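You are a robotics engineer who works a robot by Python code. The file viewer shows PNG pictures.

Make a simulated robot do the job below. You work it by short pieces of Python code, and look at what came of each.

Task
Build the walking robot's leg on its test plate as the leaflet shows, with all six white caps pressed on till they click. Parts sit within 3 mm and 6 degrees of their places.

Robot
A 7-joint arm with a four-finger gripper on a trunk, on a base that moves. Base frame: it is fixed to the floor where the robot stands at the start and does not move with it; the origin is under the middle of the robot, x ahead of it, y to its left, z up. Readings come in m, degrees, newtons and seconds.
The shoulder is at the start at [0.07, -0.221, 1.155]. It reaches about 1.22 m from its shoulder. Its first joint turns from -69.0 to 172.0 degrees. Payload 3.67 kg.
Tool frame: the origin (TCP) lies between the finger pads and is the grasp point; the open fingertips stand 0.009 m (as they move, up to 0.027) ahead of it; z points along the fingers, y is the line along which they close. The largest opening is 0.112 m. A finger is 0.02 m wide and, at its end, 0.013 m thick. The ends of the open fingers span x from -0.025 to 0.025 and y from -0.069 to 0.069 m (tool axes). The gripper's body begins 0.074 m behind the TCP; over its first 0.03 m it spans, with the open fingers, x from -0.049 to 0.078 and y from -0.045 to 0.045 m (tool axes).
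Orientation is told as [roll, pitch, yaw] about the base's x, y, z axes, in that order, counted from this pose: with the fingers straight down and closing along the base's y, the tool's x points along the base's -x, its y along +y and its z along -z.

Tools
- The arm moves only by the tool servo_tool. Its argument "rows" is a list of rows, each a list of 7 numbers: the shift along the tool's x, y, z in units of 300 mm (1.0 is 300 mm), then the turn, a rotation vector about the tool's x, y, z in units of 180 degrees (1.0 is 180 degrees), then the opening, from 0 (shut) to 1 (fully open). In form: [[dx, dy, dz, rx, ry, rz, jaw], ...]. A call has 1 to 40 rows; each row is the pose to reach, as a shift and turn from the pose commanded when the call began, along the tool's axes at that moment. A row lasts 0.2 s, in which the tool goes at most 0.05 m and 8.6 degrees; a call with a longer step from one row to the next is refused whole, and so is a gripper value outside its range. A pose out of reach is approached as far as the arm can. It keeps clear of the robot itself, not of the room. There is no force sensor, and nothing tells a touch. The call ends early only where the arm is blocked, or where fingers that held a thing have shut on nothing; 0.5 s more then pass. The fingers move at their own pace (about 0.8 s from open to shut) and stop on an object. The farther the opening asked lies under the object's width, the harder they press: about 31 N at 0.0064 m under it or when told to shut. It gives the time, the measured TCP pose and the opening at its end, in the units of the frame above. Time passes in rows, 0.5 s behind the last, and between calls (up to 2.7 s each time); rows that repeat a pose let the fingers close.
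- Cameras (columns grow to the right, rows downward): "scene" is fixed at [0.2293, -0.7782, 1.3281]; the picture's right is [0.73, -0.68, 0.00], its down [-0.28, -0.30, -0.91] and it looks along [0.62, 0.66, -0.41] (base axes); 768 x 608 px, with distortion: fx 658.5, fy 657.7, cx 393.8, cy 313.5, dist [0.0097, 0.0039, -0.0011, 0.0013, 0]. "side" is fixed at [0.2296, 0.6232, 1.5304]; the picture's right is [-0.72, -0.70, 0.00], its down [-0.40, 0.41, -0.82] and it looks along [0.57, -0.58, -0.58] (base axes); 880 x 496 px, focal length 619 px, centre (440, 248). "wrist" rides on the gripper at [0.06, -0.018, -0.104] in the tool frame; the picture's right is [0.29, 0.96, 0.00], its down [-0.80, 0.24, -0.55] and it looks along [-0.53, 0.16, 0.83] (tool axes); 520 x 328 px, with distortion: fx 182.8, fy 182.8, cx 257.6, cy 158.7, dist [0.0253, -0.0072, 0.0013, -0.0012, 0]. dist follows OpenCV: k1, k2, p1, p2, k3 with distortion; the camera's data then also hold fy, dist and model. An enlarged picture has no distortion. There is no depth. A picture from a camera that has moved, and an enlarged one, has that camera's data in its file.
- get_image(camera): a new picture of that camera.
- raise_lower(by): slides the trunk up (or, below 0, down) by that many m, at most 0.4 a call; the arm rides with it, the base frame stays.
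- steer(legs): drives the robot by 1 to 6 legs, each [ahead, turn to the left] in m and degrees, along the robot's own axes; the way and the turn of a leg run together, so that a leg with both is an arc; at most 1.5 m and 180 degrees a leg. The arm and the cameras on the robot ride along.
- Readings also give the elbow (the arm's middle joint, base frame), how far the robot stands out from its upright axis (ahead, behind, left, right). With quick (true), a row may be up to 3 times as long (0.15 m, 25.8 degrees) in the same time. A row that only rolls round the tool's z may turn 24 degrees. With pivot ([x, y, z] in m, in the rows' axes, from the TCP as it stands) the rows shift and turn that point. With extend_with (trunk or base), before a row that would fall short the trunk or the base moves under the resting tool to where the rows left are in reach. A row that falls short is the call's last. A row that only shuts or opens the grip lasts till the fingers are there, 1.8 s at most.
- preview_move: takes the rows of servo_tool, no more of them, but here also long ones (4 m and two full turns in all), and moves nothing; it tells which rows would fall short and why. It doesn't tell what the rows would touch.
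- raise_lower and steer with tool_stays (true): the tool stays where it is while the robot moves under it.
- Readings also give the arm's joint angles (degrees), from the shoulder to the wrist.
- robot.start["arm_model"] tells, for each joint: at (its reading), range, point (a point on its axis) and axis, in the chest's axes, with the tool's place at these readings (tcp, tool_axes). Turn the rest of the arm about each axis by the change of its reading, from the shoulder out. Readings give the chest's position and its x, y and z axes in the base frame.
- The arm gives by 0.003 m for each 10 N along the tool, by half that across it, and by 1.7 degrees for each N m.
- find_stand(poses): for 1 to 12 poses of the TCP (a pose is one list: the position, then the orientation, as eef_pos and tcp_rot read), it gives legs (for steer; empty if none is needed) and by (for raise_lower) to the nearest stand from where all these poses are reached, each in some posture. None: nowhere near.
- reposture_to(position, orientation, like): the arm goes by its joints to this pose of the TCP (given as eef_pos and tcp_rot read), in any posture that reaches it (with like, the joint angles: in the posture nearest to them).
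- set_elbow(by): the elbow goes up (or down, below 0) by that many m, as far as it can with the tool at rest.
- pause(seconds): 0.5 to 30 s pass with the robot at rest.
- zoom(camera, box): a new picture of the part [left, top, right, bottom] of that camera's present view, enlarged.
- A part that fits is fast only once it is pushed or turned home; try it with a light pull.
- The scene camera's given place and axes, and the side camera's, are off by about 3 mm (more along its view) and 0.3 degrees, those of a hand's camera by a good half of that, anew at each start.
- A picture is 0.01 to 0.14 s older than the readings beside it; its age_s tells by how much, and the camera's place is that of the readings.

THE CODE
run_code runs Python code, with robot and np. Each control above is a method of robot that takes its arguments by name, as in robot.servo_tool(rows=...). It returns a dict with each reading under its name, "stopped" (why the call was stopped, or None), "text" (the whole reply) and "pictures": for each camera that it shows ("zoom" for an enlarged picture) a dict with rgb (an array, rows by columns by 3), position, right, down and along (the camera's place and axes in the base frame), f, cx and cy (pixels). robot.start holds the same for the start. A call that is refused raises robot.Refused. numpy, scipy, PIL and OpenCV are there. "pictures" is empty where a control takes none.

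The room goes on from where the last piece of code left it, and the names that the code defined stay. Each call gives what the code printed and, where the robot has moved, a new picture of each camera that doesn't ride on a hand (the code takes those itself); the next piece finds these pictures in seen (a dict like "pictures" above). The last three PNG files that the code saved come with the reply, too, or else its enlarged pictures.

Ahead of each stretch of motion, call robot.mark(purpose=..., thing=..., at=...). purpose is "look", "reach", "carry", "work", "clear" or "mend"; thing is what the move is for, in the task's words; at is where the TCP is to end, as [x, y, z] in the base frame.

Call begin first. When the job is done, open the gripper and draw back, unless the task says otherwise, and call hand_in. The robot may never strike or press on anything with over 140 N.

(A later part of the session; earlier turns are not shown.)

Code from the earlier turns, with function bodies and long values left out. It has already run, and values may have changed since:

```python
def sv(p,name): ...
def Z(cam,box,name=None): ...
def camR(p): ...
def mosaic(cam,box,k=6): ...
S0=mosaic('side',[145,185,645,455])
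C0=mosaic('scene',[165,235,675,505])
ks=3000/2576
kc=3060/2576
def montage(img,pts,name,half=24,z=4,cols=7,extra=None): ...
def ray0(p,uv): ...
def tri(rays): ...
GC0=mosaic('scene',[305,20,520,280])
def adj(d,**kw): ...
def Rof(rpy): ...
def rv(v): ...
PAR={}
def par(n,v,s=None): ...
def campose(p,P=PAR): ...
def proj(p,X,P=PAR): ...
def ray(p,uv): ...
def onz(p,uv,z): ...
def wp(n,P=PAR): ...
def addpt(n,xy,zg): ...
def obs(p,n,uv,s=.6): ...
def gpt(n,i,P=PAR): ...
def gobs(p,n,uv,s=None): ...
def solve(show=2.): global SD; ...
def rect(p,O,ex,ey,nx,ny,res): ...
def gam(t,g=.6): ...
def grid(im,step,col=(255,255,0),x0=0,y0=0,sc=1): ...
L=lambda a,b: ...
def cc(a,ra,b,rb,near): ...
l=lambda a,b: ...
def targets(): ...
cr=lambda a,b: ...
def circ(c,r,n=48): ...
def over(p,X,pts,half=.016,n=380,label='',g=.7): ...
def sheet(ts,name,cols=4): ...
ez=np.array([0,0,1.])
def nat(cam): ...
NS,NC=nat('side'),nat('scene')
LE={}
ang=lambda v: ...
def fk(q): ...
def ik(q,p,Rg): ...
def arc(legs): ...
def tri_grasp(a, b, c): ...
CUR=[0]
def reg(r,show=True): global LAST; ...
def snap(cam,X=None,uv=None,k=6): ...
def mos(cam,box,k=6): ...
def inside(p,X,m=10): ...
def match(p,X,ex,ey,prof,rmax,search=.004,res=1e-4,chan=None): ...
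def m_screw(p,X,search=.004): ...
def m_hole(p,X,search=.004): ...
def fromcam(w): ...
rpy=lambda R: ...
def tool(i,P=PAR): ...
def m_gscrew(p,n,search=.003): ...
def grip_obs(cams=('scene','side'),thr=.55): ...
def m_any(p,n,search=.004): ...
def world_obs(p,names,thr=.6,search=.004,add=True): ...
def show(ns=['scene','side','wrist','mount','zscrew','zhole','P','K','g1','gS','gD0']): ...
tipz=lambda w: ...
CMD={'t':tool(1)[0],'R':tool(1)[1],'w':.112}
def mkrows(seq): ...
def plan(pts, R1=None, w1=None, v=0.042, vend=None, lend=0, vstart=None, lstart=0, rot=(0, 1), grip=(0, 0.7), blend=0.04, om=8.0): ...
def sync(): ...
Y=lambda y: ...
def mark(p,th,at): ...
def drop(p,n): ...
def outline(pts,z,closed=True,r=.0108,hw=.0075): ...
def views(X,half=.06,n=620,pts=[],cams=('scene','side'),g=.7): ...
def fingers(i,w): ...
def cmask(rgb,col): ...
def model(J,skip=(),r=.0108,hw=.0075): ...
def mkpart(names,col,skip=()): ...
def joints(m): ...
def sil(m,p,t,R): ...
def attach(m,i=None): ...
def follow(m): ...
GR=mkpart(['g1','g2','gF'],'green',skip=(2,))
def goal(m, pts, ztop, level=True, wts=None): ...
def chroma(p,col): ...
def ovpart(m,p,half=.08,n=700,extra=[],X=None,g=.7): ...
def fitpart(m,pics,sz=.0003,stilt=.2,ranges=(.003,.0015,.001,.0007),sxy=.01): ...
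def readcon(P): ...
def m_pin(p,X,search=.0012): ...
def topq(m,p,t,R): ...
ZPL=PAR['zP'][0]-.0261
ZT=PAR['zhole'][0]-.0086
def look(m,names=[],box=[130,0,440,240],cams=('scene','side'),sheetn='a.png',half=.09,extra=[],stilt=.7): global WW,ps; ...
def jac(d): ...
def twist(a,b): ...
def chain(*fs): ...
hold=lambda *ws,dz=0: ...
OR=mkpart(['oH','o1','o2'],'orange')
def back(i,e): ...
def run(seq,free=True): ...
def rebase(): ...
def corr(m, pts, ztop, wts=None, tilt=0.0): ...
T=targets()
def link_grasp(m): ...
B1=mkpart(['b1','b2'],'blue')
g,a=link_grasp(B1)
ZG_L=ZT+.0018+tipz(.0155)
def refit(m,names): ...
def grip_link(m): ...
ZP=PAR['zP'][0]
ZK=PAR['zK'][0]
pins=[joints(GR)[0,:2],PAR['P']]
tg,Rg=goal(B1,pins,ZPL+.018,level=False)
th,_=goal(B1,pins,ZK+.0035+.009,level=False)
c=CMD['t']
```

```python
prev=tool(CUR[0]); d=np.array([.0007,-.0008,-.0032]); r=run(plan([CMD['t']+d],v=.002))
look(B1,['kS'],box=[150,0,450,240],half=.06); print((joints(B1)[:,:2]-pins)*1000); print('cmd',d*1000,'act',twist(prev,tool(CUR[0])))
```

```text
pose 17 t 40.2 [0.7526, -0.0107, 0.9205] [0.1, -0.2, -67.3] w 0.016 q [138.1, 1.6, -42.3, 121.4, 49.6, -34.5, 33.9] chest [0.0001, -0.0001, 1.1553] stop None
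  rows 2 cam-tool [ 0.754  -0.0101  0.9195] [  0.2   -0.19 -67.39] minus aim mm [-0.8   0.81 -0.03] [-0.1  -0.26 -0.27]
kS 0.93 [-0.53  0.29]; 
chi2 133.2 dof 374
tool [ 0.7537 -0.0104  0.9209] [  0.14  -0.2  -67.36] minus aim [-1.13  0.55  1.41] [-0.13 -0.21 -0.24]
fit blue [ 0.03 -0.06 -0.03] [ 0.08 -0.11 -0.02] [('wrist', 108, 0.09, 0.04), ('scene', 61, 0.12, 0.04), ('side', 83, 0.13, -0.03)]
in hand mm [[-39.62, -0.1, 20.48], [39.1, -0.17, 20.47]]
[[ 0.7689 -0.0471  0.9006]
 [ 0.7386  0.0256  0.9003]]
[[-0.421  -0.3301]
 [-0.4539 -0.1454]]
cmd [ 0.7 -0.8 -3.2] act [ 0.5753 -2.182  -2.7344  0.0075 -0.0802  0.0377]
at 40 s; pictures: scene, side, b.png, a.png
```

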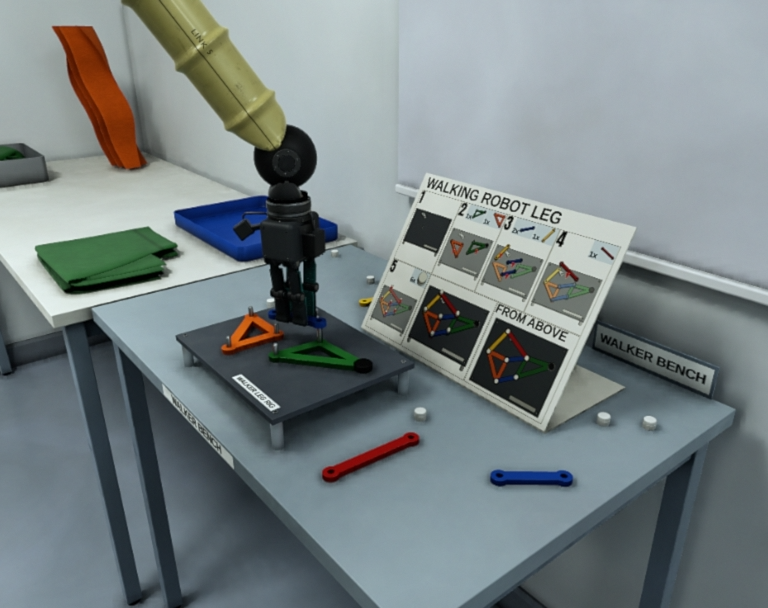

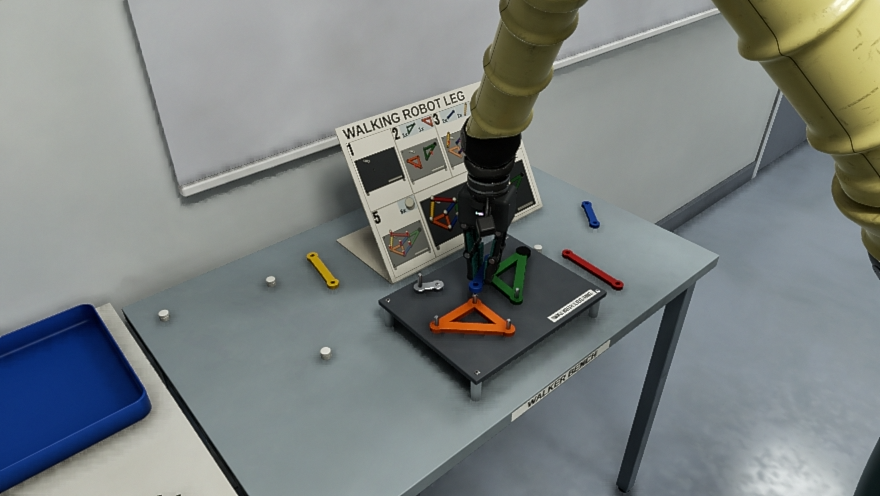

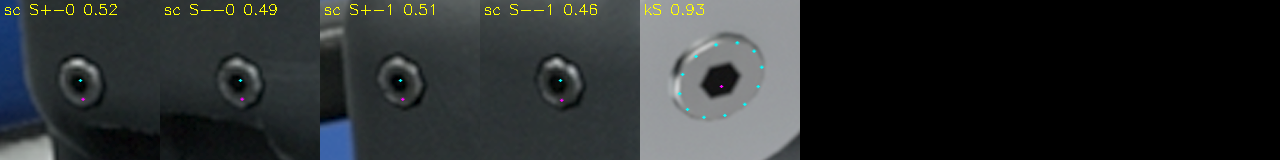

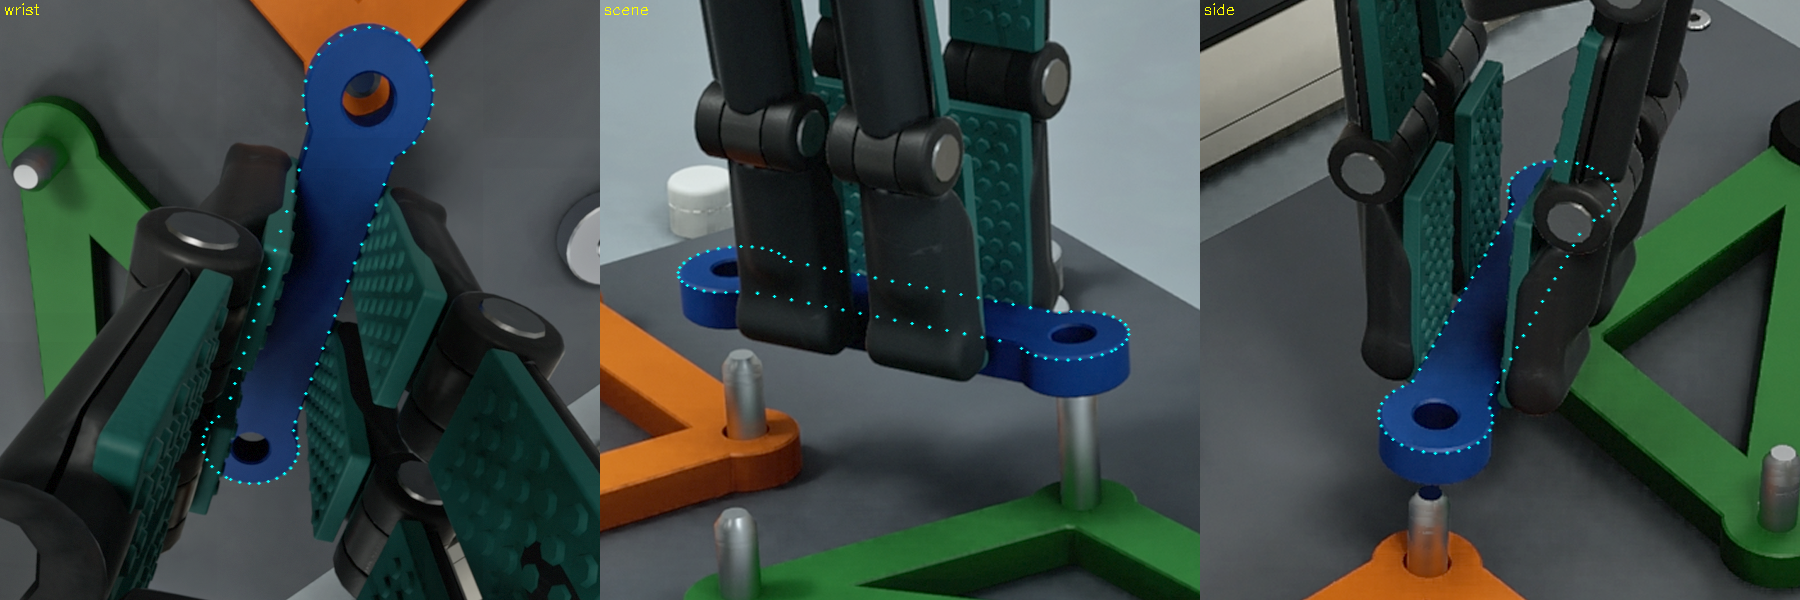

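```python
def slide(m,pins,ztop,slow):
    t1,R1=corr(m,pins,ztop); c=CMD['t']
    return run(plan([[t1[0],t1[1],c[2]-.0015],t1],R1,v=.007,vstart=.0035,lstart=slow,vend=.004,lend=.002,rot=(0,.1),blend=.001),False)
r=slide(B1,pins,ZPL+.0178,.014)
look(B1,['kS'],box=[150,0,450,240],half=.06); print((joints(B1)[:,:2]-pins)*1000); refit(OR,'PAB'); refit(GR,'CDF');
```

```text
corr [  0.44   0.24 -28.33] 0.03
pose 18 t 41.9 [0.7532, -0.0106, 0.8941] [0.1, 0.0, -67.2] w 0.016 q [136.5, 4.0, -40.4, 121.0, 50.8, -31.8, 32.7] chest [0.0001, -0.0003, 1.1554] stop None
  rows 7 cam-tool [ 0.754  -0.01    0.8925] [ -0.05   0.1  -67.15] minus aim mm [-1.29  0.75  1.35] [ 0.08  0.08 -0.06]
kS 0.92 [-1.37  0.66]; 
chi2 142.3 dof 388
tool [ 0.7542 -0.0105  0.8934] [  0.07   0.03 -67.2 ] minus aim [-1.05  0.22  2.28] [ 0.06 -0.05 -0.11]
fit blue [ 0.17 -0.11 -0.16] [-0.01 -0.18 -0.08] [('wrist', 100, 0.08, 0.04), ('scene', 67, 0.13, 0.0), ('side', 97, 0.18, -0.02)]
in hand mm [[-39.79, -0.05, 20.59], [38.93, -0.0, 20.69]]
[[ 0.7696 -0.0472  0.8728]
 [ 0.7392  0.0254  0.8728]]
[[ 0.2649 -0.4476]
 [ 0.1345 -0.3032]]
fit orange [ 0.03  0.08 -0.03] [-0.17 -0.14  0.04] [('scene', 250, 0.12, -0.08), ('side', 254, 0.13, -0.13)]
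PAB [[-0.41, 0.33], [-1.02, 0.43], [-0.54, -0.13]] [0.8636 0.8634 0.8632]
fit green [ 0.2  -0.11 -0.1 ] [ 0.24 -0.18  0.01] [('scene', 231, 0.1, -0.08), ('side', 210, 0.14, -0.09)]
CDF [[0.18, 0.03], [0.19, 0.04], [0.2, 0.05]] [0.8636 0.8632 0.8629]
at 42 s; pictures: scene, side, b.png, a.png
```

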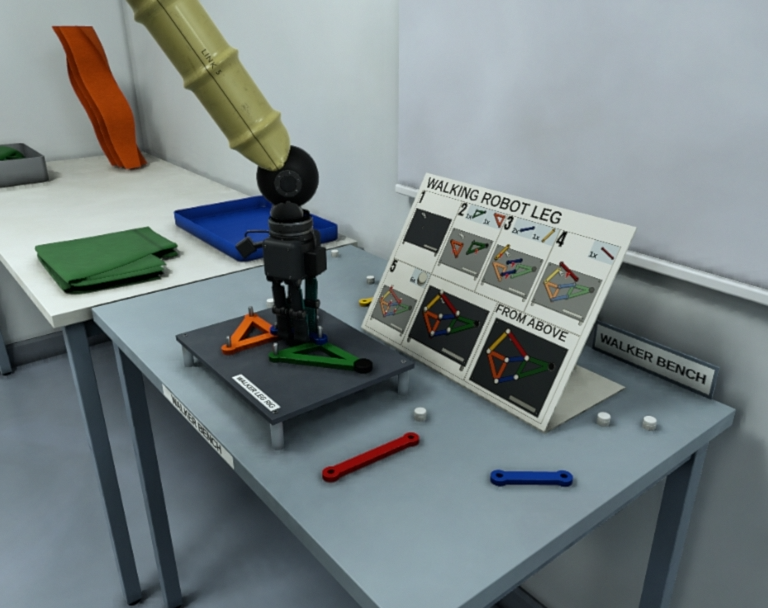

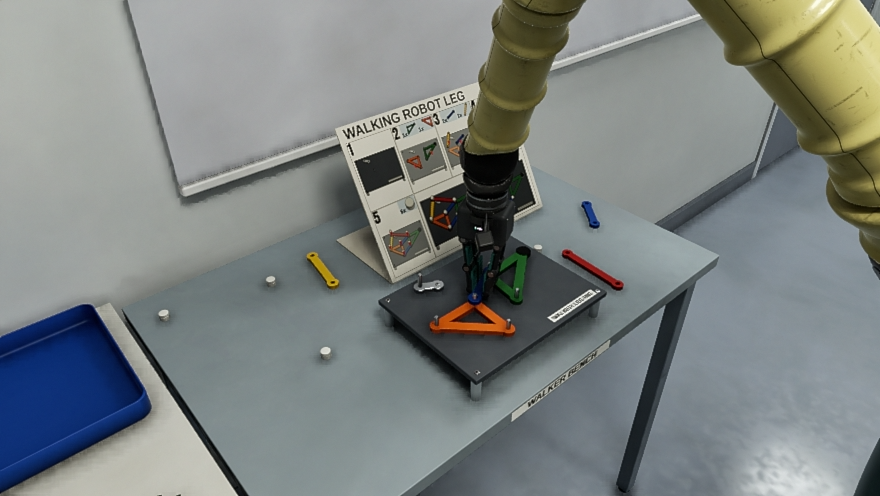

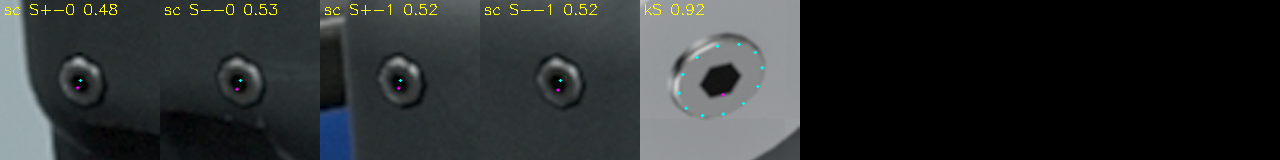

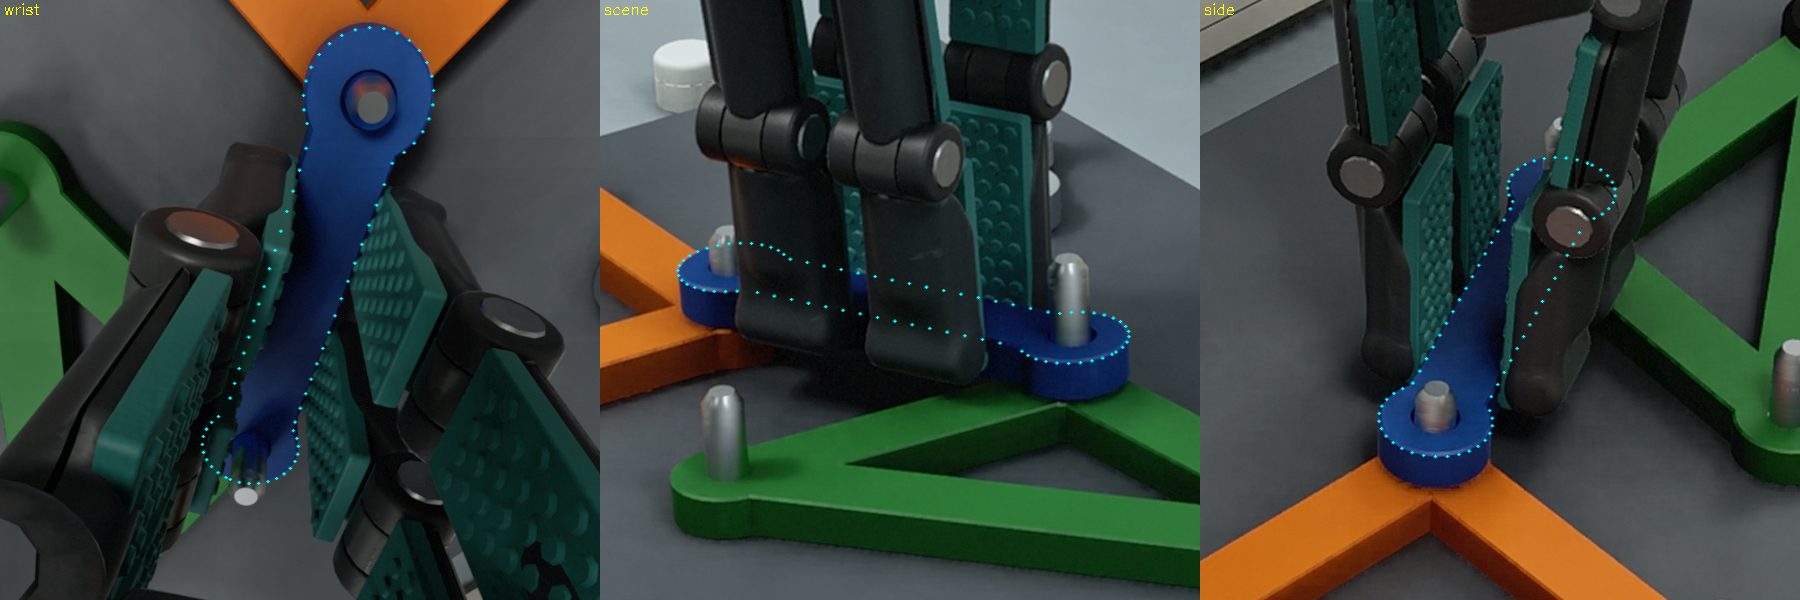

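```python
def release(name,m=None,up=.035,w=(.020,.028)):
    c=CMD['t'].copy(); mark('clear',name,c+up*ez)
    r=run(chain(hold(*w),lambda:plan([c+up*ez],w1=.032,vstart=.012,lstart=.008)))
    if m: m.pop('ht')
    rebase()
release('blue link',B1)
B2=mkpart(['c1','c2'],'blue'); g,a=link_grasp(B2)
mark('reach','second blue link',[*g,ZG_L]); c=CMD['t']
r=run(plan([[c[0],c[1]-.01,.95],[g[0],g[1]+.01,.93],[*g,.86],[*g,ZG_L+.0025]],Y(a),.032,vend=.012,lend=.015,rot=(.05,.75),grip=(.1,.6),blend=.05))
look(B2,['c1','c2'],box=[150,0,410,240],half=.06); refit(OR,'PAB'); refit(GR,'CDF'); refit(B1,'CP');
```

```text
pose 19 t 44.4 [0.7539, -0.0108, 0.9261] [0.0, 0.0, -67.2] w 0.032 q [138.6, 1.4, -42.6, 121.2, 48.5, -35.4, 34.7] chest [0.0002, -0.0003, 1.1553] stop None
  rows 6 cam-tool [ 0.7551 -0.0101  0.928 ] [ -0.08  -0.03 -67.15] minus aim mm [-0.16  0.61  1.82] [-0.06  0.06 -0.07]
rebase [-0.24  0.32  0.39] [-0.04 -0.02 -0.05]
pose 20 t 48.8 [0.7974, -0.4224, 0.8324] [0.1, -0.2, -44.3] w 0.0313 q [149.4, 42.6, -65.3, 103.7, 26.8, -29.2, -5.6] chest [0.0006, -0.0005, 1.1554] stop None
  rows 16 cam-tool [ 0.7979 -0.4204  0.8323] [  0.14  -0.16 -44.28] minus aim mm [-2.02  3.06  1.34] [-0.01 -0.21 -0.25]
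c1 0.97 [-0.9   0.99]; c2 0.96 [-0.74  0.79]; 
chi2 150.0 dof 406
tool [ 0.7983 -0.421   0.8328] [  0.12  -0.22 -44.31] minus aim [-1.69  2.36  1.83] [-0.06 -0.24 -0.28]
fit blue [-0.01 -0.06 -0.25] [-0.09  0.25  0.03] [('wrist', 148, 0.12, 0.08), ('scene', 86, 0.07, 0.02), ('side', 105, 0.14, -0.04)]
[[ 0.8282 -0.4508  0.809 ]
 [ 0.7716 -0.3961  0.8091]]
fit orange [ 0.01 -0.07 -0.1 ] [-0.01 -0.04 -0.02] [('scene', 250, 0.1, -0.08), ('side', 257, 0.14, -0.13)]
PAB [[-0.39, 0.29], [-0.97, 0.4], [-0.52, -0.13]] [0.8635 0.8633 0.8631]
fit green [-0.19  0.07  0.01] [-0.09  0.   -0.13] [('scene', 237, 0.1, -0.08), ('side', 238, 0.13, -0.12)]
CDF [[0.09, 0.07], [0.13, 0.26], [-0.14, 0.08]] [0.8636 0.8631 0.8631]
fit blue [-0.1   0.13 -0.54] [ 0.09 -0.14 -0.03] [('scene', 139, 0.12, -0.03), ('side', 145, 0.12, -0.04)]
CP [[0.17, -0.16], [0.07, -0.22]] [0.8723 0.8723]
at 49 s; pictures: scene, side, b.png, a.png
```

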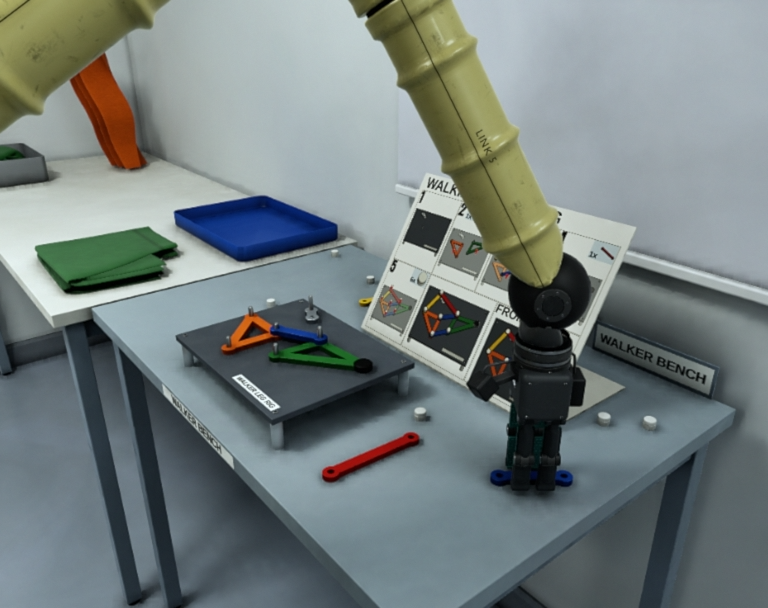

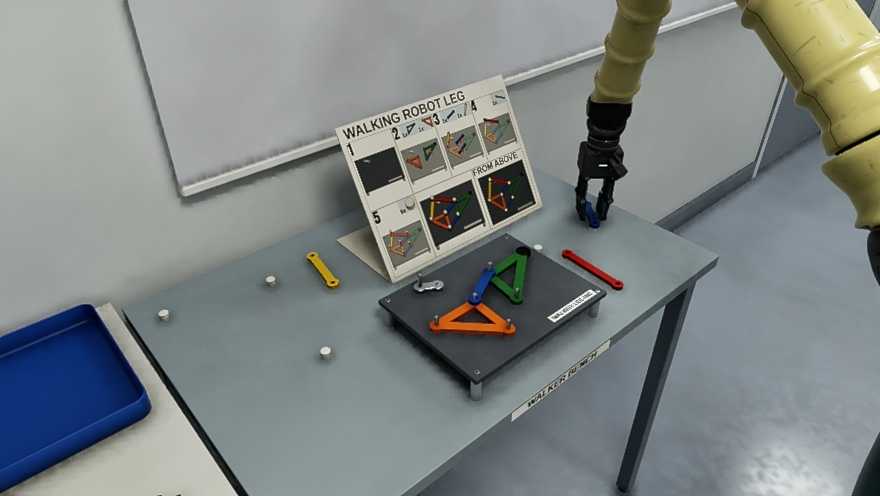

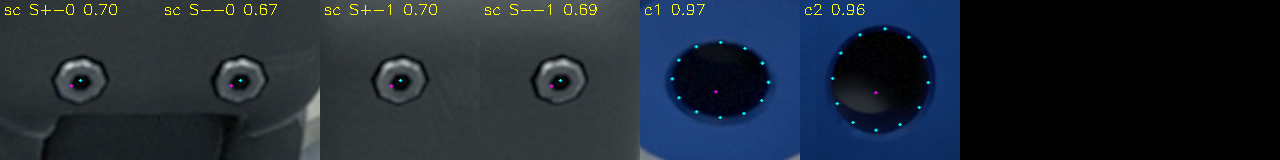

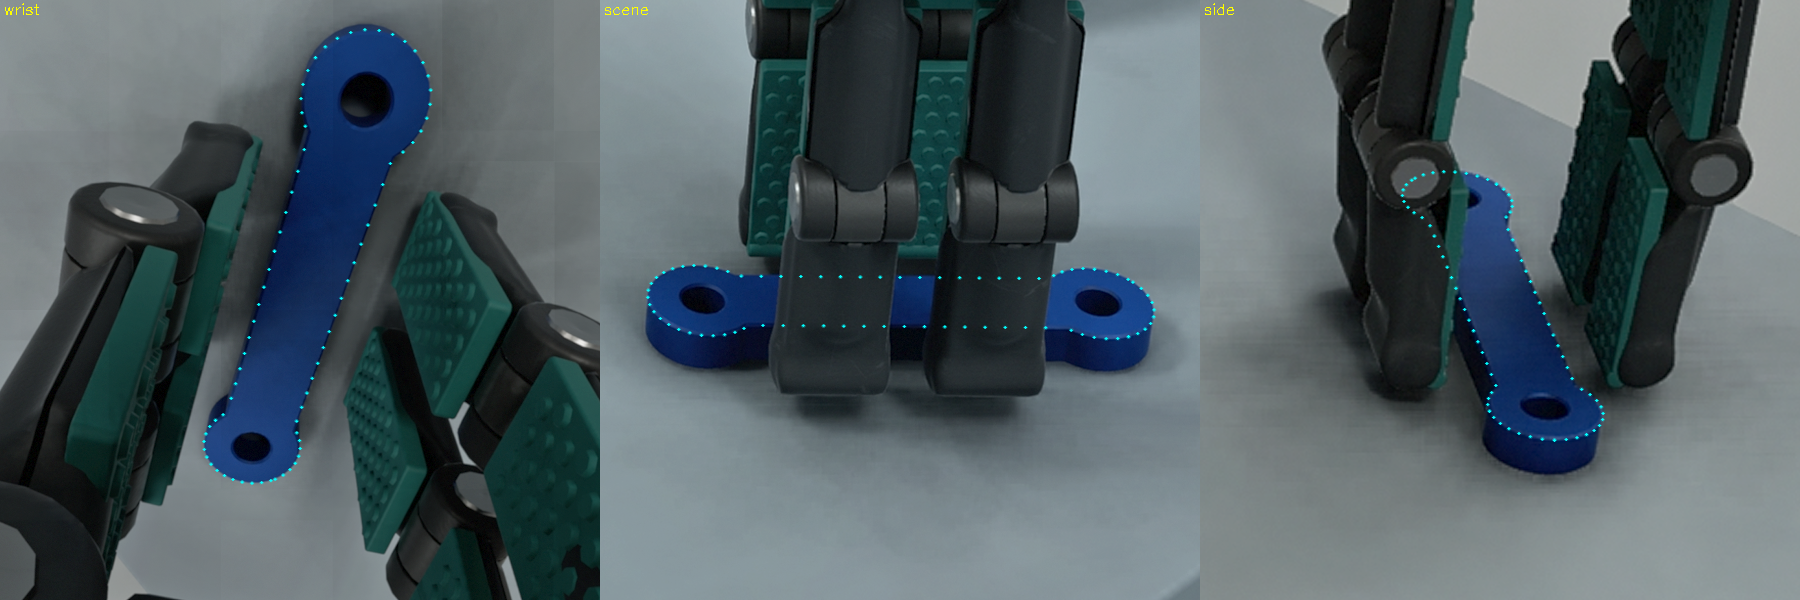

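```python
grip_link(B2); rebase()
pins=[joints(GR)[1,:2],joints(OR)[2,:2]]; print(np.linalg.norm(pins[0]-pins[1]))
def carry_link(m,name,pins,zfin,zpin,via=None,zc=.95):
    tg,Rg=goal(m,pins,zfin,level=False); print(tg,rpy(Rg)); assert abs(rpy(Rg)[2])<80
    mark('carry',name,tg); th,_=goal(m,pins,zpin+.002+.009,level=False); c=CMD['t']
    return run(plan([[c[0],c[1],zc-.005]]+(via or [])+[[tg[0],tg[1],zc+.005],th],Rg,vstart=.012,lstart=.01,vend=.002,lend=.004,rot=(.12,.85),blend=.045))
carry_link(B2,'second blue link',pins,ZPL+.018,ZP)
look(B2,['P','sNL','sNR','kS'],box=[100,0,450,240],half=.06); print((joints(B2)[:,:2]-pins)*1000)
```

```text
pose 21 t 50.5 [0.8016, -0.4263, 0.827] [0.0, 0.0, -43.9] w 0.016 q [148.9, 43.5, -65.1, 102.6, 26.5, -29.6, -5.7] chest [-0.0, -0.0003, 1.1554] stop None
  rows 5 cam-tool [ 0.8001 -0.4262  0.8281] [  0.06   0.08 -44.04] minus aim mm [-1.49 -0.32  1.5 ] [ 0.09  0.02 -0.01]

chi2 154.9 dof 420
tool [ 0.8006 -0.4263  0.8274] [  0.04   0.05 -43.98] minus aim [-1.06 -0.43  0.75] [0.06 0.01 0.04]
fit blue [-1.03 -1.02  0.11] [ 0.51 -0.56 -0.09] [('wrist', 107, 0.14, 0.1), ('scene', 71, 0.14, -0.07), ('side', 92, 0.33, 0.23)]
[[ 0.8272 -0.4519  0.8091]
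 [ 0.7706 -0.3971  0.8092]]
in hand mm [[-36.96, 0.04, 18.21], [41.77, 0.18, 18.18]]
rebase [-0.14  0.18  0.13] [-0.03 -0.02 -0.04]
0.07870056346180399
[ 0.6793 -0.0005  0.8905] [  0.       0.     -60.7728]
pose 22 t 54.7 [0.6793, -0.0018, 0.91] [0.0, -0.2, -60.8] w 0.016 q [142.7, 1.3, -37.4, 130.9, 51.6, -26.6, 25.8] chest [-0.0, 0.0001, 1.1549] stop None
  rows 19 cam-tool [ 0.6792 -0.0017  0.9101] [  0.05  -0.21 -60.73] minus aim mm [-0.15 -1.15  0.26] [-0.16 -0.15  0.05]
P 0.75 [ 0.89 -0.37]; sNR 0.92 [-0.   -1.49]; kS 0.93 [ 1.55 -0.36]; 
chi2 159.0 dof 430
tool [ 0.679  -0.0014  0.9092] [  0.01  -0.19 -60.73] minus aim [-0.26 -0.86 -0.65] [-0.16 -0.11  0.04]
fit blue [-0.28  0.02  0.37] [-0.02  0.01  0.14] [('wrist', 110, 0.1, 0.03), ('scene', 70, 0.09, -0.0), ('side', 92, 0.07, -0.01)]
in hand mm [[-36.8, -0.1, 17.83], [41.92, -0.15, 17.82]]
[[ 0.697  -0.0336  0.8915]
 [ 0.6585  0.035   0.8912]]
[[-0.3962 -0.8388]
 [-0.6266 -0.9424]]
at 55 s; pictures: scene, side, b.png, a.png
```

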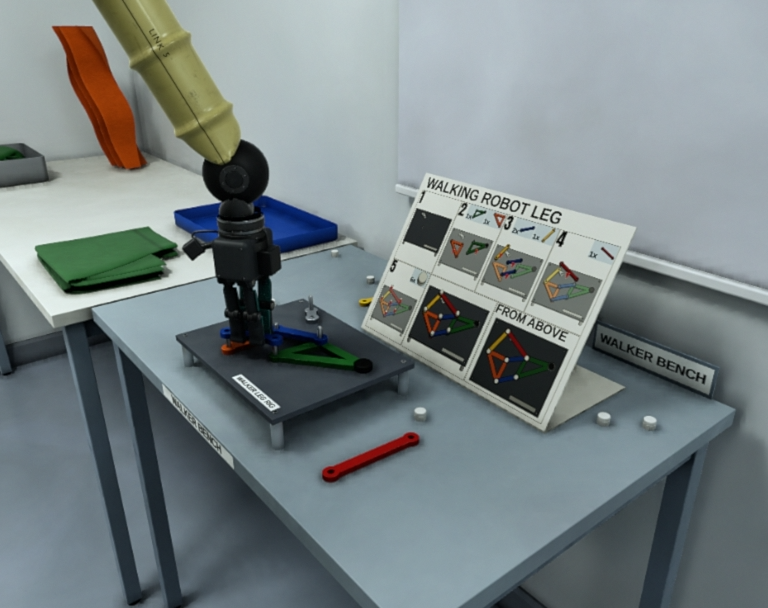

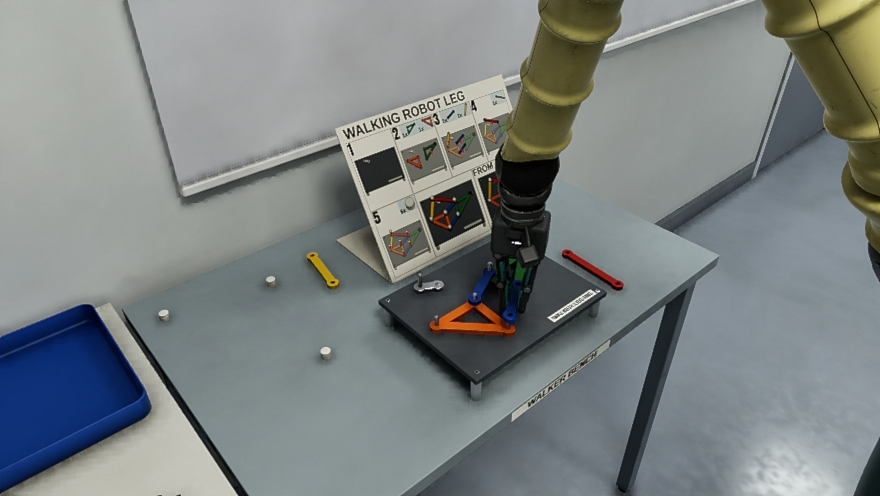

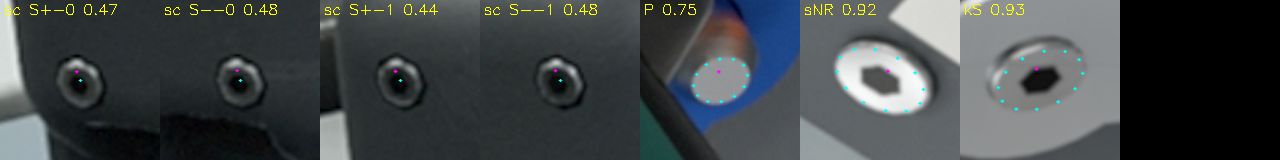

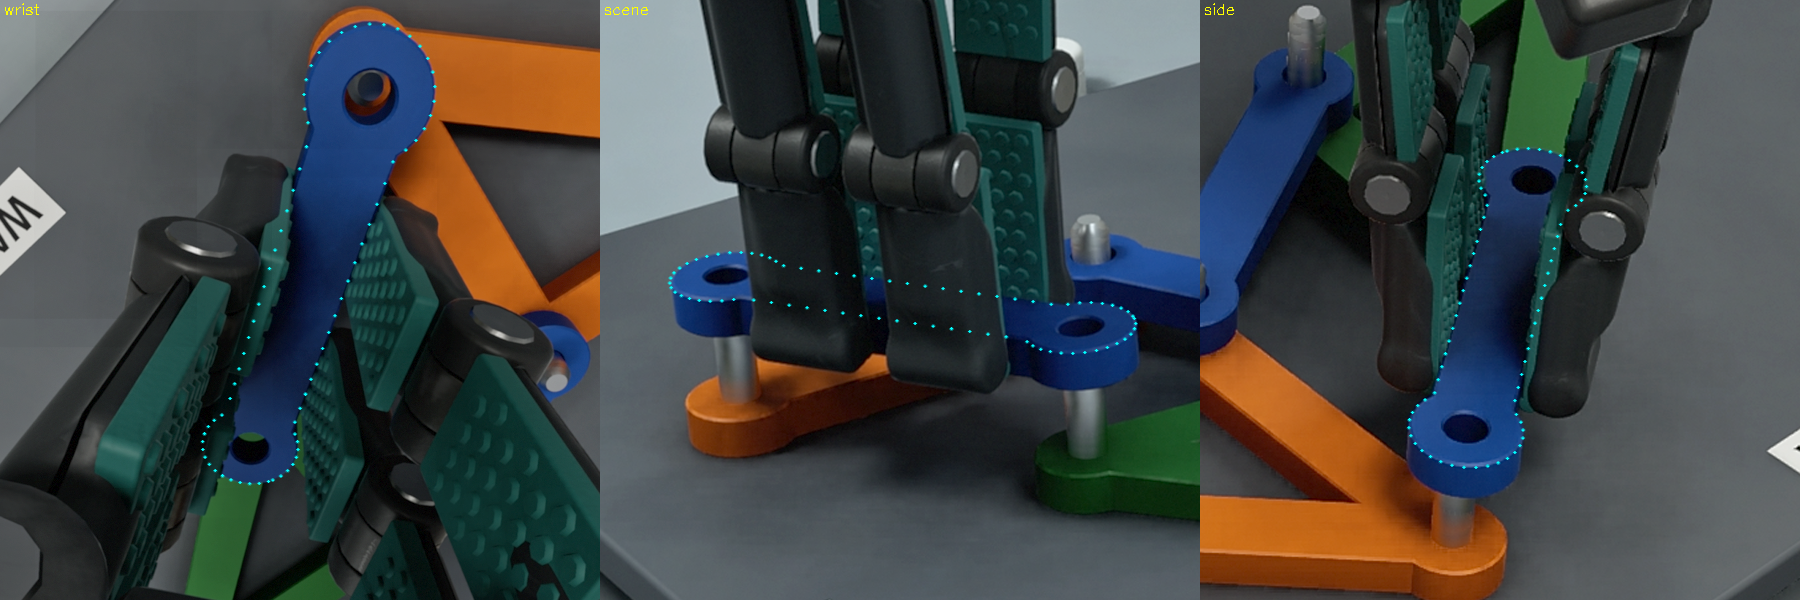

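```python
def slide(m,pins,ztop,slow,gain=.75):
    t1,R1=corr(m,pins,ztop); c=CMD['t']; t1[:2]=c[:2]+gain*(t1[:2]-c[:2])
    return run(chain(lambda:[(np.r_[t1[:2],c[2]-.001],R1,CMD['w'])],lambda:plan([t1],R1,v=.007,vstart=.0035,lstart=slow,vend=.004,lend=.002)),False)
r=slide(B2,pins,ZPL+.018,.005)
look(B2,['kS','sNR'],box=[100,0,450,240],half=.06); print((joints(B2)[:,:2]-pins)*1000); refit(OR,'PAB'); refit(GR,'CDF');
```

```text
corr [  0.5    0.89 -19.03] -0.18
pose 23 t 56.0 [0.6798, 0.0008, 0.8897] [0.0, -0.1, -60.8] w 0.016 q [141.5, 3.4, -35.7, 130.6, 52.8, -24.0, 24.8] chest [0.0002, -0.0003, 1.1549] stop None
  rows 5 cam-tool [ 0.6793 -0.0002  0.8905] [ -0.04  -0.07 -60.67] minus aim mm [-0.35 -0.32 -0.29] [-0.09  0.    0.29]
kS 0.94 [-1.28 -0.31]; sNR 0.92 [-0.27  0.73]; 
chi2 168.4 dof 442
tool [0.6799 0.0003 0.8912] [ -0.1   -0.08 -60.72] minus aim [0.17 0.16 0.41] [-0.12  0.05  0.24]
fit blue [-0.03  0.01 -0.03] [-0.16  0.07  0.  ] [('wrist', 110, 0.11, 0.02), ('scene', 59, 0.17, -0.0), ('side', 96, 0.11, 0.02)]
in hand mm [[-36.77, -0.12, 17.79], [41.95, -0.18, 17.92]]
[[ 0.6977 -0.0319  0.8735]
 [ 0.6592  0.0368  0.8732]]
[[0.3429 0.8777]
 [0.0855 0.759 ]]
fit orange [ 0.23  0.02 -0.24] [-0.15 -0.09 -0.5 ] [('scene', 12, 0.14, 0.05), ('side', 225, 0.11, -0.1)]
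PAB [[-0.44, 0.11], [-0.29, 0.16], [-0.5, 0.4]] [0.8634 0.8629 0.8628]
fit green [ 0.38  0.21 -0.21] [0.27 0.1  0.14] [('scene', 200, 0.09, -0.05), ('side', 35, 0.09, -0.03)]
CDF [[0.4, 0.36], [0.39, 0.39], [0.4, 0.37]] [0.8634 0.8632 0.8625]
at 56 s; pictures: scene, side, b.png, a.png
```

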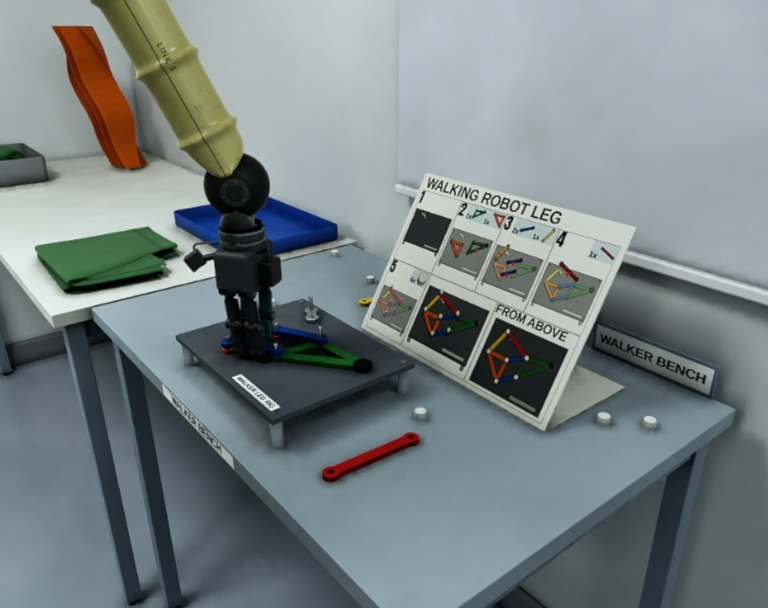

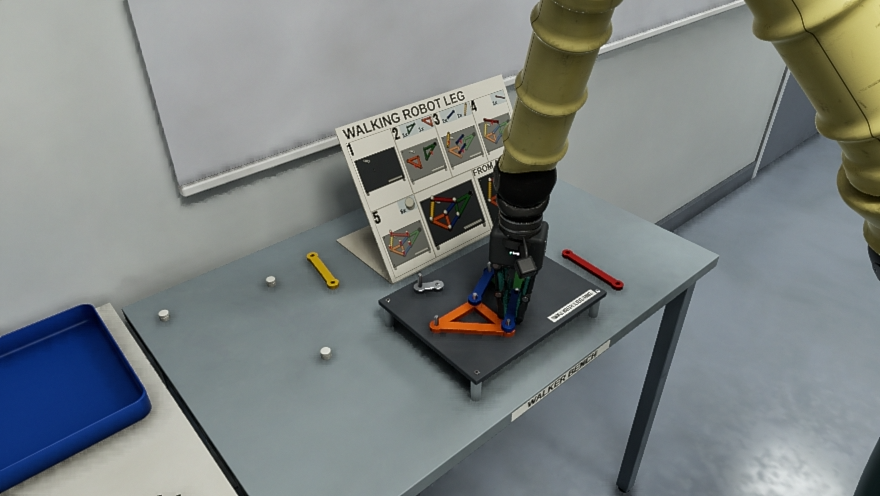

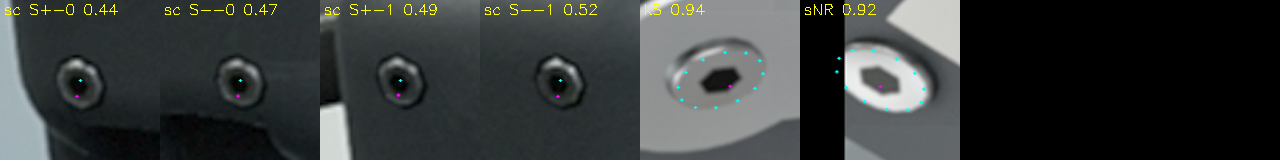

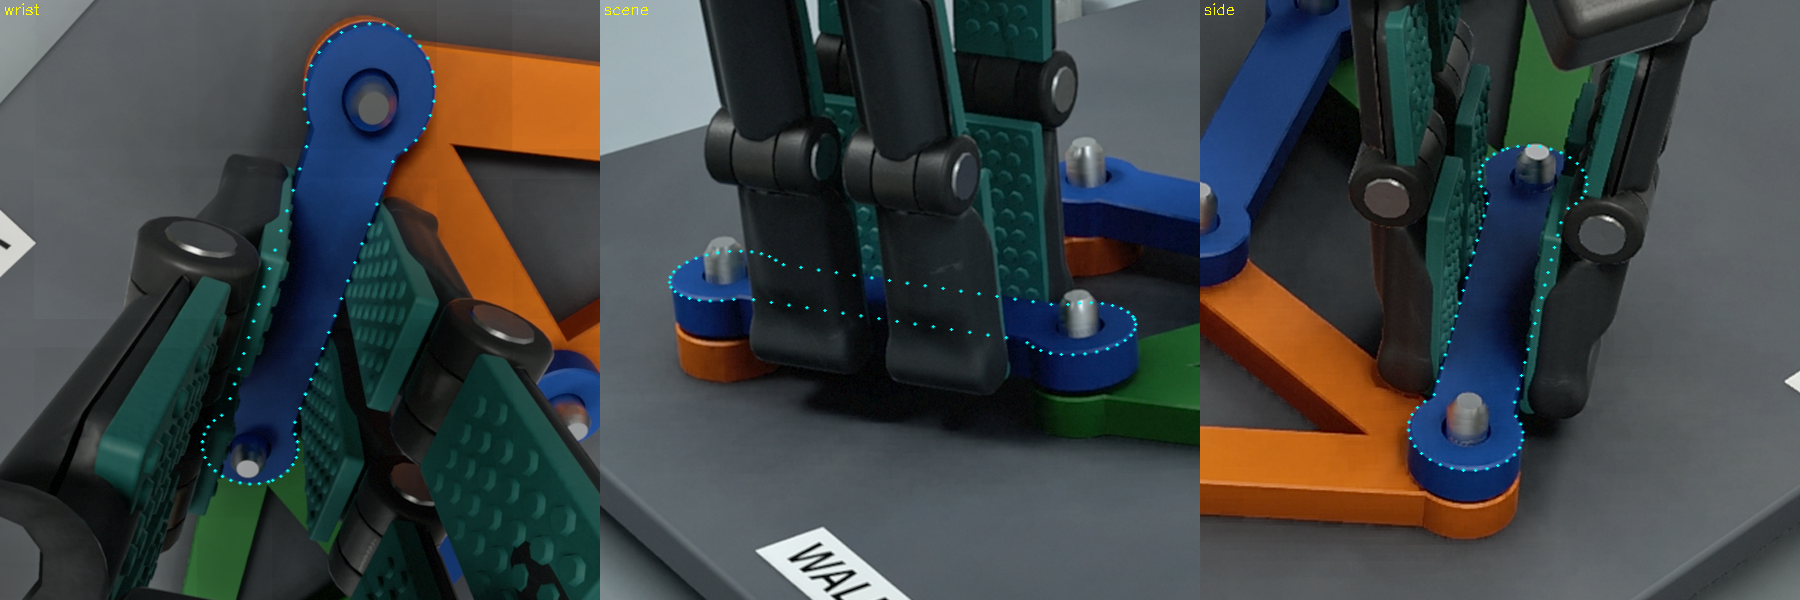

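```python
LE['BL']=tri([ray(S0,np.array([1280,507])*ks),ray(C0,np.array([990,465])*kc)])
LE['BR']=tri([ray(S0,np.array([2049,108])*ks),ray(C0,np.array([1915,990])*kc)])
LE['TR']=tri([ray(NS,(502,74.5)),ray(NC,(635,227))]); LE['TL']=tri([ray(NS,(336,128.5)),ray(GC0,(726,916))])
print({k:v[0] for k,v in LE.items()})
uu,vv=[x.reshape(-1,1) for x in np.meshgrid(np.linspace(0,1,60),np.linspace(0,1,60))]
LP=(1-vv)*((1-uu)*LE['BL'][0]+uu*LE['BR'][0])+vv*((1-uu)*LE['TL'][0]+uu*LE['TR'][0])
TRAY=np.array([[1.2263+.0795*(y-.263),y,.968] for y in np.linspace(-.7,.27,100)])
def clear(seq,pts=None):
    pts=np.vstack([LP,TRAY]) if pts is None else pts; best=(9,)
    for k,(t,R,w) in enumerate(seq):
        q=(pts-t)@R
        for nm,lo,hi in[('fing',[-.028,-w/2-.021,-.075],[.028,w/2+.021,.027]),('body',[-.056,-.045,-.15],[.032,.045,-.07]),('cam',[.03,-.048,-.15],[.095,.01,-.09]),('neck',[-.038,-.038,-.2],[.038,.038,-.14])]:
            best=min(best,(round(float(np.linalg.norm(np.maximum(0,np.maximum(np.array(lo)-q,q-np.array(hi))),axis=1).min()),4),nm,k))
        best=min(best,(round(float(np.linalg.norm(q-[0,0,-.2215],axis=1).min()-.05),4),'wrist',k))
    return best
def release(name,m=None,up=.035,w=(.020,.028),dz=0):
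    c=CMD['t'].copy(); mark('clear',name,c+up*ez)
    r=run(chain(hold(*(((CMD['w'],) if dz else ())+w),dz=dz),lambda:plan([c+up*ez],w1=.032,vstart=.012,lstart=.008)))
    if m: m.pop('ht')
    rebase()
release('second blue link',B2,dz=-.0008)
YL=mkpart(['y2','y1'],'yellow'); g,a=link_grasp(YL); c=CMD['t']
sq=plan([[c[0]+.01,c[1]+.01,.95],[.86,.13,.955],[g[0],g[1]+.012,.91],[*g,.86],[*g,ZG_L+.003]],Y(a),.032,vend=.004,lend=.004,rot=(.05,.5),grip=(.1,.6),blend=.05)
cl=clear(sq); print(g,a,cl); assert cl[0]>.012
mark('reach','yellow link',[*g,ZG_L]); r=run(sq); print(r['elbow'])
look(YL,['y1','y2','cB'],box=[150,0,410,240],half=.07,cams=('side',)); refit(OR,'PAB'); refit(GR,'CDF'); refit(B2,'DB');
```

```text
{'BL': array([0.9269, 0.0406, 0.8057]), 'BR': array([ 0.8945, -0.3771,  0.8059]), 'TR': array([ 1.0413, -0.3895,  1.0655]), 'TL': array([1.0751, 0.0279, 1.0657])}
pose 24 t 58.0 [0.6813, 0.0013, 0.9239] [0.1, 0.1, -61.1] w 0.0324 q [143.7, 0.0, -38.2, 130.8, 50.5, -28.5, 27.4] chest [-0.0002, -0.0002, 1.1549] stop None
  rows 7 cam-tool [0.6804 0.0005 0.9238] [  0.18   0.18 -61.14] minus aim mm [ 0.74  0.34 -2.01] [ 0.24 -0.07 -0.18]
rebase [ 0.04 -0.04 -0.21] [ 0.   -0.03 -0.01]
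[1.0547 0.1089] -13.620777072280092 (0.0308, 'wrist', 16)
pose 25 t 62.4 [1.0541, 0.1092, 0.832] [-0.1, 0.1, -13.6] w 0.0324 q [113.2, 16.6, -32.7, 65.9, 30.3, -52.6, 11.2] chest [0.0005, -0.0003, 1.1553] stop None
  rows 17 cam-tool [1.0543 0.1085 0.8329] [ -0.17  -0.02 -13.67] minus aim mm [-0.42 -0.38  1.44] [-0.17  0.02 -0.05]
[0.6539, 0.1086, 1.32]
y1 0.97 [ 0.76 -0.24]; y2 0.95 [ 2.15 -0.46]; cB 0.8 [1.67 1.62]; 
chi2 179.6 dof 456
tool [1.0538 0.1089 0.8311] [ -0.11   0.02 -13.66] minus aim [-0.93 -0.03 -0.32] [-0.11  0.04 -0.03]
fit yellow [ 0.27 -0.02 -0.11] [-0.3   0.13  0.02] [('wrist', 172, 0.11, 0.05), ('side', 125, 0.15, -0.09)]
[[1.1035 0.0972 0.8091]
 [1.0065 0.1206 0.8092]]
fit orange [0.06 0.35 0.33] [ 0.03 -0.02 -0.17] [('scene', 199, 0.1, -0.07), ('side', 223, 0.11, -0.1)]
PAB [[-0.51, 0.38], [-0.17, 0.4], [-0.53, 0.84]] [0.8637 0.8633 0.8631]
fit green [-0.19 -0.03  0.16] [-0.2  -0.04 -0.31] [('scene', 204, 0.1, -0.08), ('side', 199, 0.12, -0.09)]
CDF [[0.35, 0.2], [0.41, 0.56], [-0.11, 0.2]] [0.8635 0.8632 0.8629]
fit blue [-0.08  0.22 -1.17] [ 0.41 -0.43 -0.2 ] [('scene', 134, 0.1, -0.05), ('side', 144, 0.13, -0.05)]
DB [[0.24, 1.27], [-0.46, 0.88]] [0.8722 0.8722]
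at 62 s; pictures: scene, side, b.png, a.png
```

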